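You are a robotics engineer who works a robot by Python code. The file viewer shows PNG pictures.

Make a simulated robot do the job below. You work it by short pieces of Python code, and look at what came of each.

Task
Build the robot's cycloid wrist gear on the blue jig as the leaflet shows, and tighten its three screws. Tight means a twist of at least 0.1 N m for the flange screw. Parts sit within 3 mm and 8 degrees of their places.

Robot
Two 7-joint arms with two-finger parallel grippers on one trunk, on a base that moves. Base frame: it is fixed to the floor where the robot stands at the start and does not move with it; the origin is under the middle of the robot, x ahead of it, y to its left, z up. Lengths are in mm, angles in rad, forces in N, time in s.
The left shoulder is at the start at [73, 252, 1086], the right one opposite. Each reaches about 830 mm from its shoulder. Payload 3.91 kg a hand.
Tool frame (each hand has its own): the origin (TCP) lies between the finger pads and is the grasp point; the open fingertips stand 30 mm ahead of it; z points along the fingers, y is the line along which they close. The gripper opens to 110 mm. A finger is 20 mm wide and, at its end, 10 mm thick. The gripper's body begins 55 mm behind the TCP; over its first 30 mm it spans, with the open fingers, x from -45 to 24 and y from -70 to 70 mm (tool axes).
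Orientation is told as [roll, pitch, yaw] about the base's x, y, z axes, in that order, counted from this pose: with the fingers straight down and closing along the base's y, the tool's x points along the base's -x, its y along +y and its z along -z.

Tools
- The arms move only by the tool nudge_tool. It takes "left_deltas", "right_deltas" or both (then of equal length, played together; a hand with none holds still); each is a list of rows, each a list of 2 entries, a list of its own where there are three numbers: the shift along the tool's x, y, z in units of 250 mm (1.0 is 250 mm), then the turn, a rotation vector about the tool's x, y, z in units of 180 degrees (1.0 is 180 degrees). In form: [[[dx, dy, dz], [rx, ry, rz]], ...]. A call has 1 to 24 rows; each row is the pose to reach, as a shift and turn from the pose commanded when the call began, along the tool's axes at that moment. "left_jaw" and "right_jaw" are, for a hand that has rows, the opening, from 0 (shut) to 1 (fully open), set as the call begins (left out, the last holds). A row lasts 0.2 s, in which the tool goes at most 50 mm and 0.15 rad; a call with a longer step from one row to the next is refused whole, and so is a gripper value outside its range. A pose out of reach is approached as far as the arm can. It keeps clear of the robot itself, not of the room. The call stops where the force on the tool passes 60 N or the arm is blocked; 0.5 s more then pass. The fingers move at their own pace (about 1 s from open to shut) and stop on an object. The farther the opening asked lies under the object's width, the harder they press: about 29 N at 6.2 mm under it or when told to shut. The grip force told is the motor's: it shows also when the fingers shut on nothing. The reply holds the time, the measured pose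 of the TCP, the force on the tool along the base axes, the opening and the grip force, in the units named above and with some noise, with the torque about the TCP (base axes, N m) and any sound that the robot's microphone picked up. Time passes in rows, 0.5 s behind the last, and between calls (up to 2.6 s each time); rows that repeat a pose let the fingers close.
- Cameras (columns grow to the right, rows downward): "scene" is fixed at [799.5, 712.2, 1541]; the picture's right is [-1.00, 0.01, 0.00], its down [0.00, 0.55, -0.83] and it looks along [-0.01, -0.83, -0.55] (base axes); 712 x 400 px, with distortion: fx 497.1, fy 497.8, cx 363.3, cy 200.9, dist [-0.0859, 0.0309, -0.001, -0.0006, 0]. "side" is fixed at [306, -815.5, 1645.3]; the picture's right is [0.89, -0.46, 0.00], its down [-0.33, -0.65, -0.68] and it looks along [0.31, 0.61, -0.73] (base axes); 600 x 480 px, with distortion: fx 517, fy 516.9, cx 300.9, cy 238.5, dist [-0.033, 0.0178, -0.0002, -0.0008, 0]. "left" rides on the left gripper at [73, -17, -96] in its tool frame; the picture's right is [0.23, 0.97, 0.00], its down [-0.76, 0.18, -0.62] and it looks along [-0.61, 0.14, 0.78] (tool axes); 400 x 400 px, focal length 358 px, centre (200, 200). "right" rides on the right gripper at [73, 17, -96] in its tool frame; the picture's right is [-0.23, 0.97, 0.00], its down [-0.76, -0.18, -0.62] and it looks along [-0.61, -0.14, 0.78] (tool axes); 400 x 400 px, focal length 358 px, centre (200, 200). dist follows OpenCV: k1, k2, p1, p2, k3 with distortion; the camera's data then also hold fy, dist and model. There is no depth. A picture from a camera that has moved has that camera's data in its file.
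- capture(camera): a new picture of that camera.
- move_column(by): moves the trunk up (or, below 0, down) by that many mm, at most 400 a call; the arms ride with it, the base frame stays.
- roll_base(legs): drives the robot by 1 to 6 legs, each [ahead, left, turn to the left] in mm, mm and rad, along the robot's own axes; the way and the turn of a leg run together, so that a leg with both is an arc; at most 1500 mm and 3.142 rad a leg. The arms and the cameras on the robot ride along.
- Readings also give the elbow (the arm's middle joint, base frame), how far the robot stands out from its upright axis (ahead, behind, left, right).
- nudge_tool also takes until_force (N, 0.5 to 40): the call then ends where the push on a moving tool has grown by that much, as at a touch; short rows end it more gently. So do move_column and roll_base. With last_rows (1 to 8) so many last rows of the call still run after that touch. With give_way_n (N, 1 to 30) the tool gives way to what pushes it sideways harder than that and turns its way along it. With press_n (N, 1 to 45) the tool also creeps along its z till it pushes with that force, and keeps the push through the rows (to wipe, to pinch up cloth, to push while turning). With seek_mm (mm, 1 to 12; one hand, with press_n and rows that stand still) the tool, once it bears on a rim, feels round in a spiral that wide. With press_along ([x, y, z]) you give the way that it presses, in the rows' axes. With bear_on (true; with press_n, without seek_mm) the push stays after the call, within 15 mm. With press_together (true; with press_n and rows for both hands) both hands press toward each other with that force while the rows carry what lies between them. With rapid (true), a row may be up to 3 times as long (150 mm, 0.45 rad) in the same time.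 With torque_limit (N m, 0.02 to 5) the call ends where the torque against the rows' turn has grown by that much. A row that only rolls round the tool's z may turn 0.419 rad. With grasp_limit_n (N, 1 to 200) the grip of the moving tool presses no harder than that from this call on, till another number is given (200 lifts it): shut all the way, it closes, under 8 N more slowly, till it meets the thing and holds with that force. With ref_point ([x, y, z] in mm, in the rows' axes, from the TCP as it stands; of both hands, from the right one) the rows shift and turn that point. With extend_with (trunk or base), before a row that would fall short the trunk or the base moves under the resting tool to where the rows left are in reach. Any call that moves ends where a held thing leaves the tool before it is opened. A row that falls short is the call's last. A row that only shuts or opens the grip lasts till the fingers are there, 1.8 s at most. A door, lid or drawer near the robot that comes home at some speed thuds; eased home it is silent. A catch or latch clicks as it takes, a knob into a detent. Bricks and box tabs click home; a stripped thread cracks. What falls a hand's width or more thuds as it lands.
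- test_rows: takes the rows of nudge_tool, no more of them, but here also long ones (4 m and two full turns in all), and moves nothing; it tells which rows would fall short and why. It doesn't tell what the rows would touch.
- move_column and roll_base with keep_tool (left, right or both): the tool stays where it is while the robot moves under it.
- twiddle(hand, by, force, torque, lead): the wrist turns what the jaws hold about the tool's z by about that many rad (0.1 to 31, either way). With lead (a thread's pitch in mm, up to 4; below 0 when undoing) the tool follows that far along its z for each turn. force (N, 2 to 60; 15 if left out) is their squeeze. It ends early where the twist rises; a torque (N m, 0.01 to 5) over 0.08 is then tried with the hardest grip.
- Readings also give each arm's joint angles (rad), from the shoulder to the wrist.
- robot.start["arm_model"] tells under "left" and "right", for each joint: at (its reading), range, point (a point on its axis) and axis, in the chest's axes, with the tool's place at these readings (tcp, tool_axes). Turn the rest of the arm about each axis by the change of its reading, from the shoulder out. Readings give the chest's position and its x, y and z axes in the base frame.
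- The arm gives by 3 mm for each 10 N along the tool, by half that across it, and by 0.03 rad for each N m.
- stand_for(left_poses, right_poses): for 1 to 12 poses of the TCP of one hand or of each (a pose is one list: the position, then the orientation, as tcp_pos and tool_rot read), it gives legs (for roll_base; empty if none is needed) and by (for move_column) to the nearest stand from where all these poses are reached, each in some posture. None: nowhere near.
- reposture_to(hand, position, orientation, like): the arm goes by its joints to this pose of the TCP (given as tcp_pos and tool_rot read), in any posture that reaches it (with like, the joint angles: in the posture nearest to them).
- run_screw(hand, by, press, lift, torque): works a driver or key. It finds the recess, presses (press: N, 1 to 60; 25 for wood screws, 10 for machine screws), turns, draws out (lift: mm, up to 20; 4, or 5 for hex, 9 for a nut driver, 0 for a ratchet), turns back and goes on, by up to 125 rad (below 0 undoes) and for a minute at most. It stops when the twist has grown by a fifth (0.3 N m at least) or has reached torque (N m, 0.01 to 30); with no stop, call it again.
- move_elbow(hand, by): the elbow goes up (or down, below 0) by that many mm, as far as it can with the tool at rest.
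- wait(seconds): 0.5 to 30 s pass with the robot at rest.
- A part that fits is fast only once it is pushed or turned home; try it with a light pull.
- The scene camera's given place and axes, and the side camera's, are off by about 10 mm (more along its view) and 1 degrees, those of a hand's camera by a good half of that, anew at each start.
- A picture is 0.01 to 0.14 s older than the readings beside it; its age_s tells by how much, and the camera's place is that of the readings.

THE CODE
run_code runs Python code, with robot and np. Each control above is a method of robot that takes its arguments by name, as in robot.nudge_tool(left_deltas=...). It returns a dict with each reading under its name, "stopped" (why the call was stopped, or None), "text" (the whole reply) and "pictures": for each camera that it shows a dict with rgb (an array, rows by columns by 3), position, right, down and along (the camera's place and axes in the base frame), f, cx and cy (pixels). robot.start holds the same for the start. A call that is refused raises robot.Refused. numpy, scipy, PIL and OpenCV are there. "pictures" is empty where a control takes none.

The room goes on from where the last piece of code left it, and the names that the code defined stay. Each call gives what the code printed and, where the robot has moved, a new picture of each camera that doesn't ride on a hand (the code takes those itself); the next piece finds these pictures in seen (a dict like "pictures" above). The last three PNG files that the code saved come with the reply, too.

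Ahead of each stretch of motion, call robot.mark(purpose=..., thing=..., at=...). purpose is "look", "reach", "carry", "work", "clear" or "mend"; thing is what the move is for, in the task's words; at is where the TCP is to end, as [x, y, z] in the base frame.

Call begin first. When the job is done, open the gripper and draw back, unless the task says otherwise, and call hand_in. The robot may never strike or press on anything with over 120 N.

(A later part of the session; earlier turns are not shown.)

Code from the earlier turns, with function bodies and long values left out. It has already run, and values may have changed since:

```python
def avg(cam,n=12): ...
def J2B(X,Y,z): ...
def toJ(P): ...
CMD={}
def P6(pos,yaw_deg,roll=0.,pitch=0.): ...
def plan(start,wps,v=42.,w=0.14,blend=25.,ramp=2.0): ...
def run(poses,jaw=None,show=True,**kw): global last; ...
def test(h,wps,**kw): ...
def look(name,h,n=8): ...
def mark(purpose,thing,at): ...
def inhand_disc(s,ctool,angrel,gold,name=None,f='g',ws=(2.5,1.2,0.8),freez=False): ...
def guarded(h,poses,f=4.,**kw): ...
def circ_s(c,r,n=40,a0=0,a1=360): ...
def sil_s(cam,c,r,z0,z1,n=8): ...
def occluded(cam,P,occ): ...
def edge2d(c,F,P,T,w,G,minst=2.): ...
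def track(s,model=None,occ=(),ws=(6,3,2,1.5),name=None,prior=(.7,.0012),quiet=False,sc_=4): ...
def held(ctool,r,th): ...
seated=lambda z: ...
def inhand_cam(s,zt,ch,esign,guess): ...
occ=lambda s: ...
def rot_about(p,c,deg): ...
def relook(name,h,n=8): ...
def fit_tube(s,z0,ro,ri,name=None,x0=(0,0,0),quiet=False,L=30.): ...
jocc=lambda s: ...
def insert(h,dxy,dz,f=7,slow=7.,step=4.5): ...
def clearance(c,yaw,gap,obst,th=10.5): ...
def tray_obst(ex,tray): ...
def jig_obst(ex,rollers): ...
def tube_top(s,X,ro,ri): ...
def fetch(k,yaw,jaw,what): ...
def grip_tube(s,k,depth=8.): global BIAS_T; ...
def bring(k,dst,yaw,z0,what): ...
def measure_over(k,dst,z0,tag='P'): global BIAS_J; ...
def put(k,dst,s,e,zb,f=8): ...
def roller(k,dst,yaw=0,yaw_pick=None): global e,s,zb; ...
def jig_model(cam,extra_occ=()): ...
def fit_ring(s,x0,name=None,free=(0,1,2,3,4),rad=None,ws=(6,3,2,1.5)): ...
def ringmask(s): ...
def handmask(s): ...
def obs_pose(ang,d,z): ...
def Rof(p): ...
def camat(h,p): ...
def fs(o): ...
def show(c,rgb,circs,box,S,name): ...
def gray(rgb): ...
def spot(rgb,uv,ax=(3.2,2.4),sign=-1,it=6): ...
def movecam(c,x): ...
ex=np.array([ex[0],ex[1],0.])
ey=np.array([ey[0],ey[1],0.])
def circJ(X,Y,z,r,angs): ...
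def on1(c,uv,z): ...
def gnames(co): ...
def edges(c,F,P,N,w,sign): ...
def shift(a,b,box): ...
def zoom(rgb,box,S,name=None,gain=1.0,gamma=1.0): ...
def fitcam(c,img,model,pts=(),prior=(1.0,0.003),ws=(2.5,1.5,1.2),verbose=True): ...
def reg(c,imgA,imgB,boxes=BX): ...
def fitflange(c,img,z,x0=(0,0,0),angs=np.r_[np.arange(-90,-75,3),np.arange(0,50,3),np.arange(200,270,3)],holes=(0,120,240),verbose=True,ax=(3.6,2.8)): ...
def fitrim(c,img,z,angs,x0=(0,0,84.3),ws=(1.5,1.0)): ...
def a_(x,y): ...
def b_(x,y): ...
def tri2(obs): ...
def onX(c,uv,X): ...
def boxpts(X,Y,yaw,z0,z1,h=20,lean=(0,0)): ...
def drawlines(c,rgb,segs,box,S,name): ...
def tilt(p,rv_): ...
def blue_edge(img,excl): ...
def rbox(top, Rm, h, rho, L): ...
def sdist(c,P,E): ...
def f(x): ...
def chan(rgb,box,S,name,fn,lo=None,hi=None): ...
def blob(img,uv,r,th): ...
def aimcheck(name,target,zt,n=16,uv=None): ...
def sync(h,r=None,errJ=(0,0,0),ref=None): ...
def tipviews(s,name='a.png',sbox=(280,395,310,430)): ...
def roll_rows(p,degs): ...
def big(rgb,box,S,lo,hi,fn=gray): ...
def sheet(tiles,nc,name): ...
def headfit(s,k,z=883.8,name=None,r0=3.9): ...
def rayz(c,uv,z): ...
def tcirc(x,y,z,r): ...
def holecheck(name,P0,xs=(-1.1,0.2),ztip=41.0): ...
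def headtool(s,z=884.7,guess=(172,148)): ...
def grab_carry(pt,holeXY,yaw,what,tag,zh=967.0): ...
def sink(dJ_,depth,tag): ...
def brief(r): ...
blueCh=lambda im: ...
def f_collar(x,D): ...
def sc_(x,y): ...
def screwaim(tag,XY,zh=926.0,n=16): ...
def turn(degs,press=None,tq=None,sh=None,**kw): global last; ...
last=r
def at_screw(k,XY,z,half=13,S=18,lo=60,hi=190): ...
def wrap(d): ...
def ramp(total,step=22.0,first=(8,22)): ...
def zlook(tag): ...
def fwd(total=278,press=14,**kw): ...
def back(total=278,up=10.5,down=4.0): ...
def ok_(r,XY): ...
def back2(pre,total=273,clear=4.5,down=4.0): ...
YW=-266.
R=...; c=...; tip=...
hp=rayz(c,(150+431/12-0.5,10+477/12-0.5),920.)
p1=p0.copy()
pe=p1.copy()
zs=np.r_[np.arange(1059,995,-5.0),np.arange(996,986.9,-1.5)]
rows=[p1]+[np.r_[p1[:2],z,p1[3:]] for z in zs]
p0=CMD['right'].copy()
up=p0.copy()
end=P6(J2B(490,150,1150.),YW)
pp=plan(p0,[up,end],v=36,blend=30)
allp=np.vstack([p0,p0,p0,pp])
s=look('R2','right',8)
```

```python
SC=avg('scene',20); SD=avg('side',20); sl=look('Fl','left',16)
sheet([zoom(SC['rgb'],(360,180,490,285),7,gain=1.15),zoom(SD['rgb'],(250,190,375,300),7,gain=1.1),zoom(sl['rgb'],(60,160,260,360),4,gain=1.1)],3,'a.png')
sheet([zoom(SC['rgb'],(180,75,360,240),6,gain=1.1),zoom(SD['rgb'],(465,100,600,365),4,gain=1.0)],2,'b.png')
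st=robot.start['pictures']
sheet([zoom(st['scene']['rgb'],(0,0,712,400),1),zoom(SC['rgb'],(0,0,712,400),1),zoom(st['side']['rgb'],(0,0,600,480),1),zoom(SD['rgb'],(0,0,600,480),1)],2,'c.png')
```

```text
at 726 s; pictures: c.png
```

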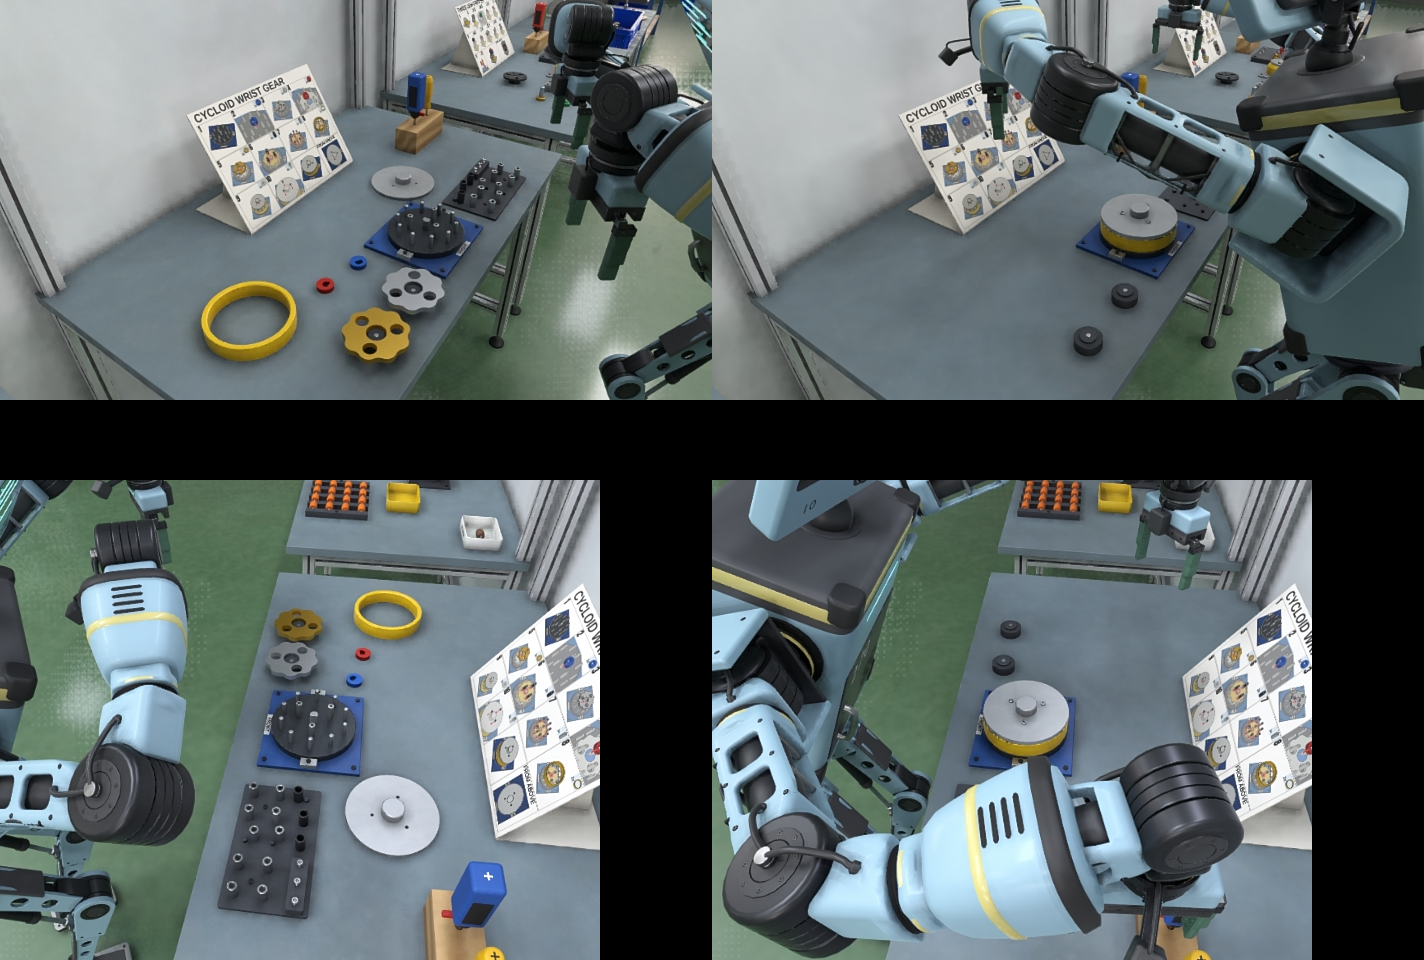

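```python
T1=[zoom(SC['rgb'],(360,180,490,285),6,gain=1.15),zoom(SD['rgb'],(250,190,375,300),6,gain=1.1),zoom(sl['rgb'],(60,160,260,360),3,gain=1.1)]
T2=[zoom(st['scene']['rgb'],(180,60,360,240),6,gain=1.1),zoom(st['side']['rgb'],(465,100,600,365),4,gain=1.0)]
sheet(T1,3,'fa.png'); sheet(T2,2,'fb.png')
```

```text
at 726 s; pictures: none, as the robot has not moved
```

```python
from PIL import Image
def cat(T):
    T=[np.asarray(t_) for t_ in T]; H=max(t_.shape[0] for t_ in T)
    return np.hstack([np.pad(t_,((0,H-t_.shape[0]),(0,0),(0,0))) for t_ in T]).astype(np.uint8)
Image.fromarray(cat(T1)).save('fa.png'); Image.fromarray(cat(T2)).save('fb.png')
```

```text
at 726 s; pictures: fb.png
```

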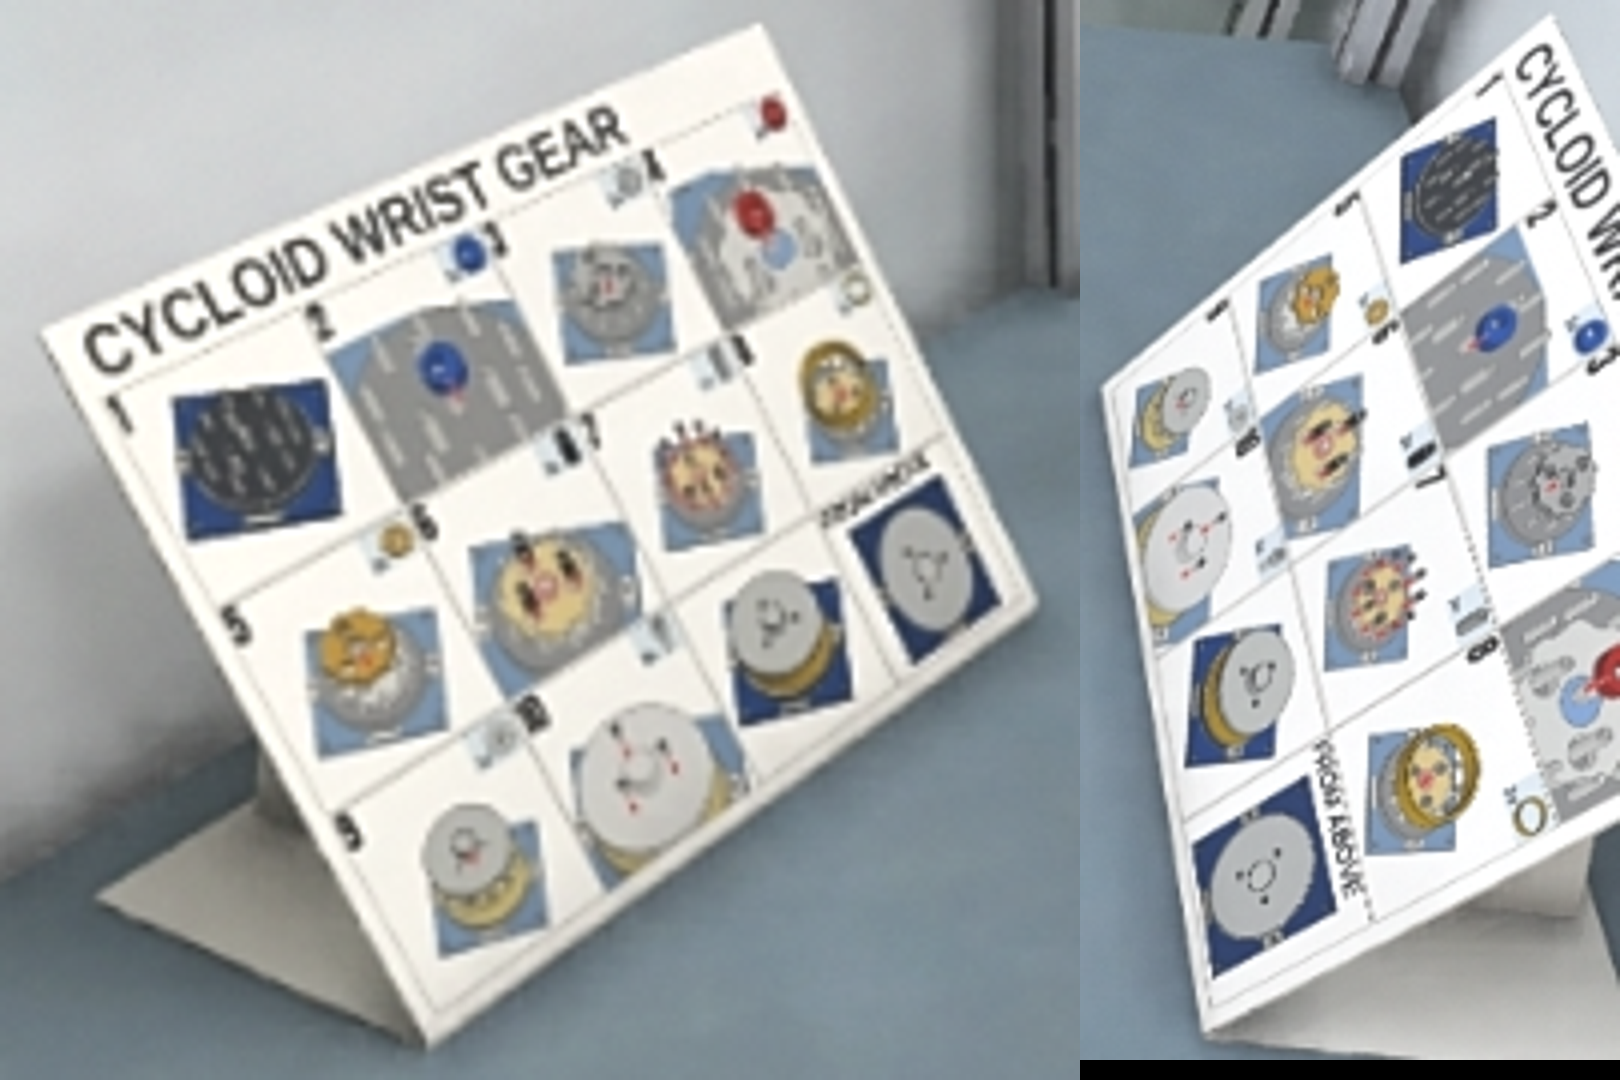

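```python
T1[0].save('a.png'); T1[1].save('b.png'); T1[2].save('c.png')
```

```text
at 726 s; pictures: a.png, b.png, c.png
```

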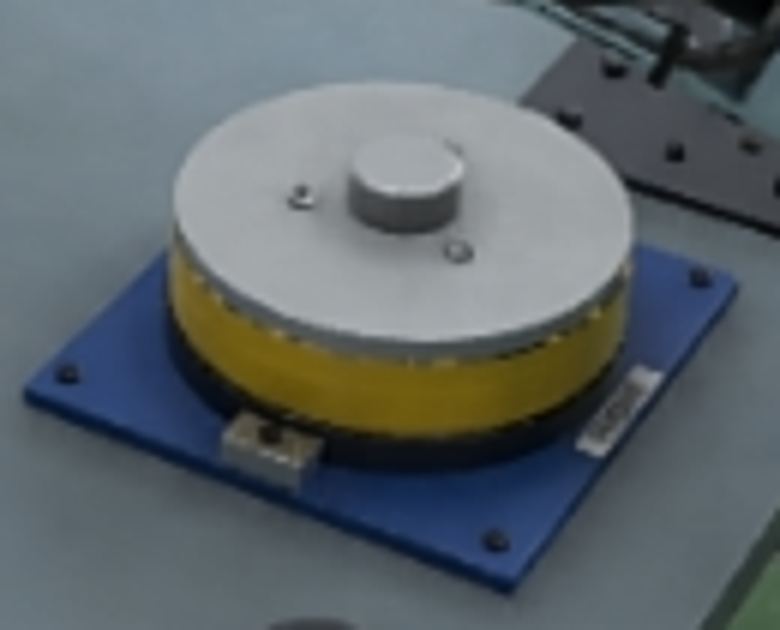

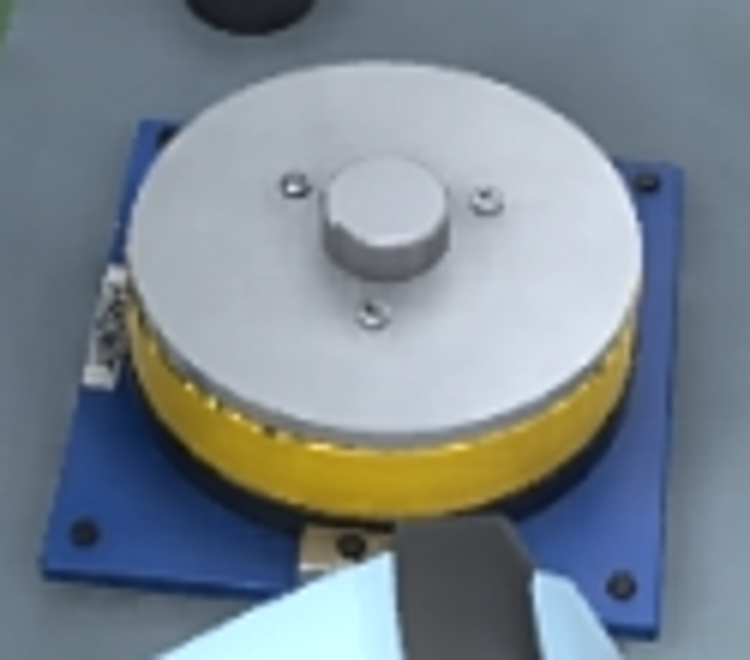

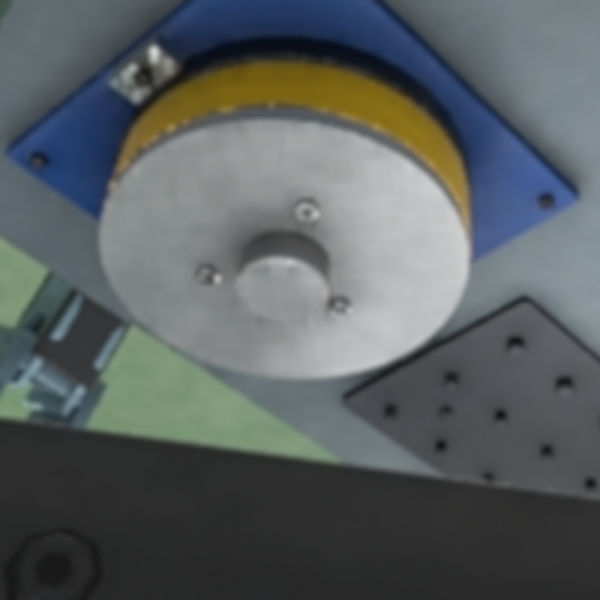

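Request:
hand_in()

```text
Handed in.
```

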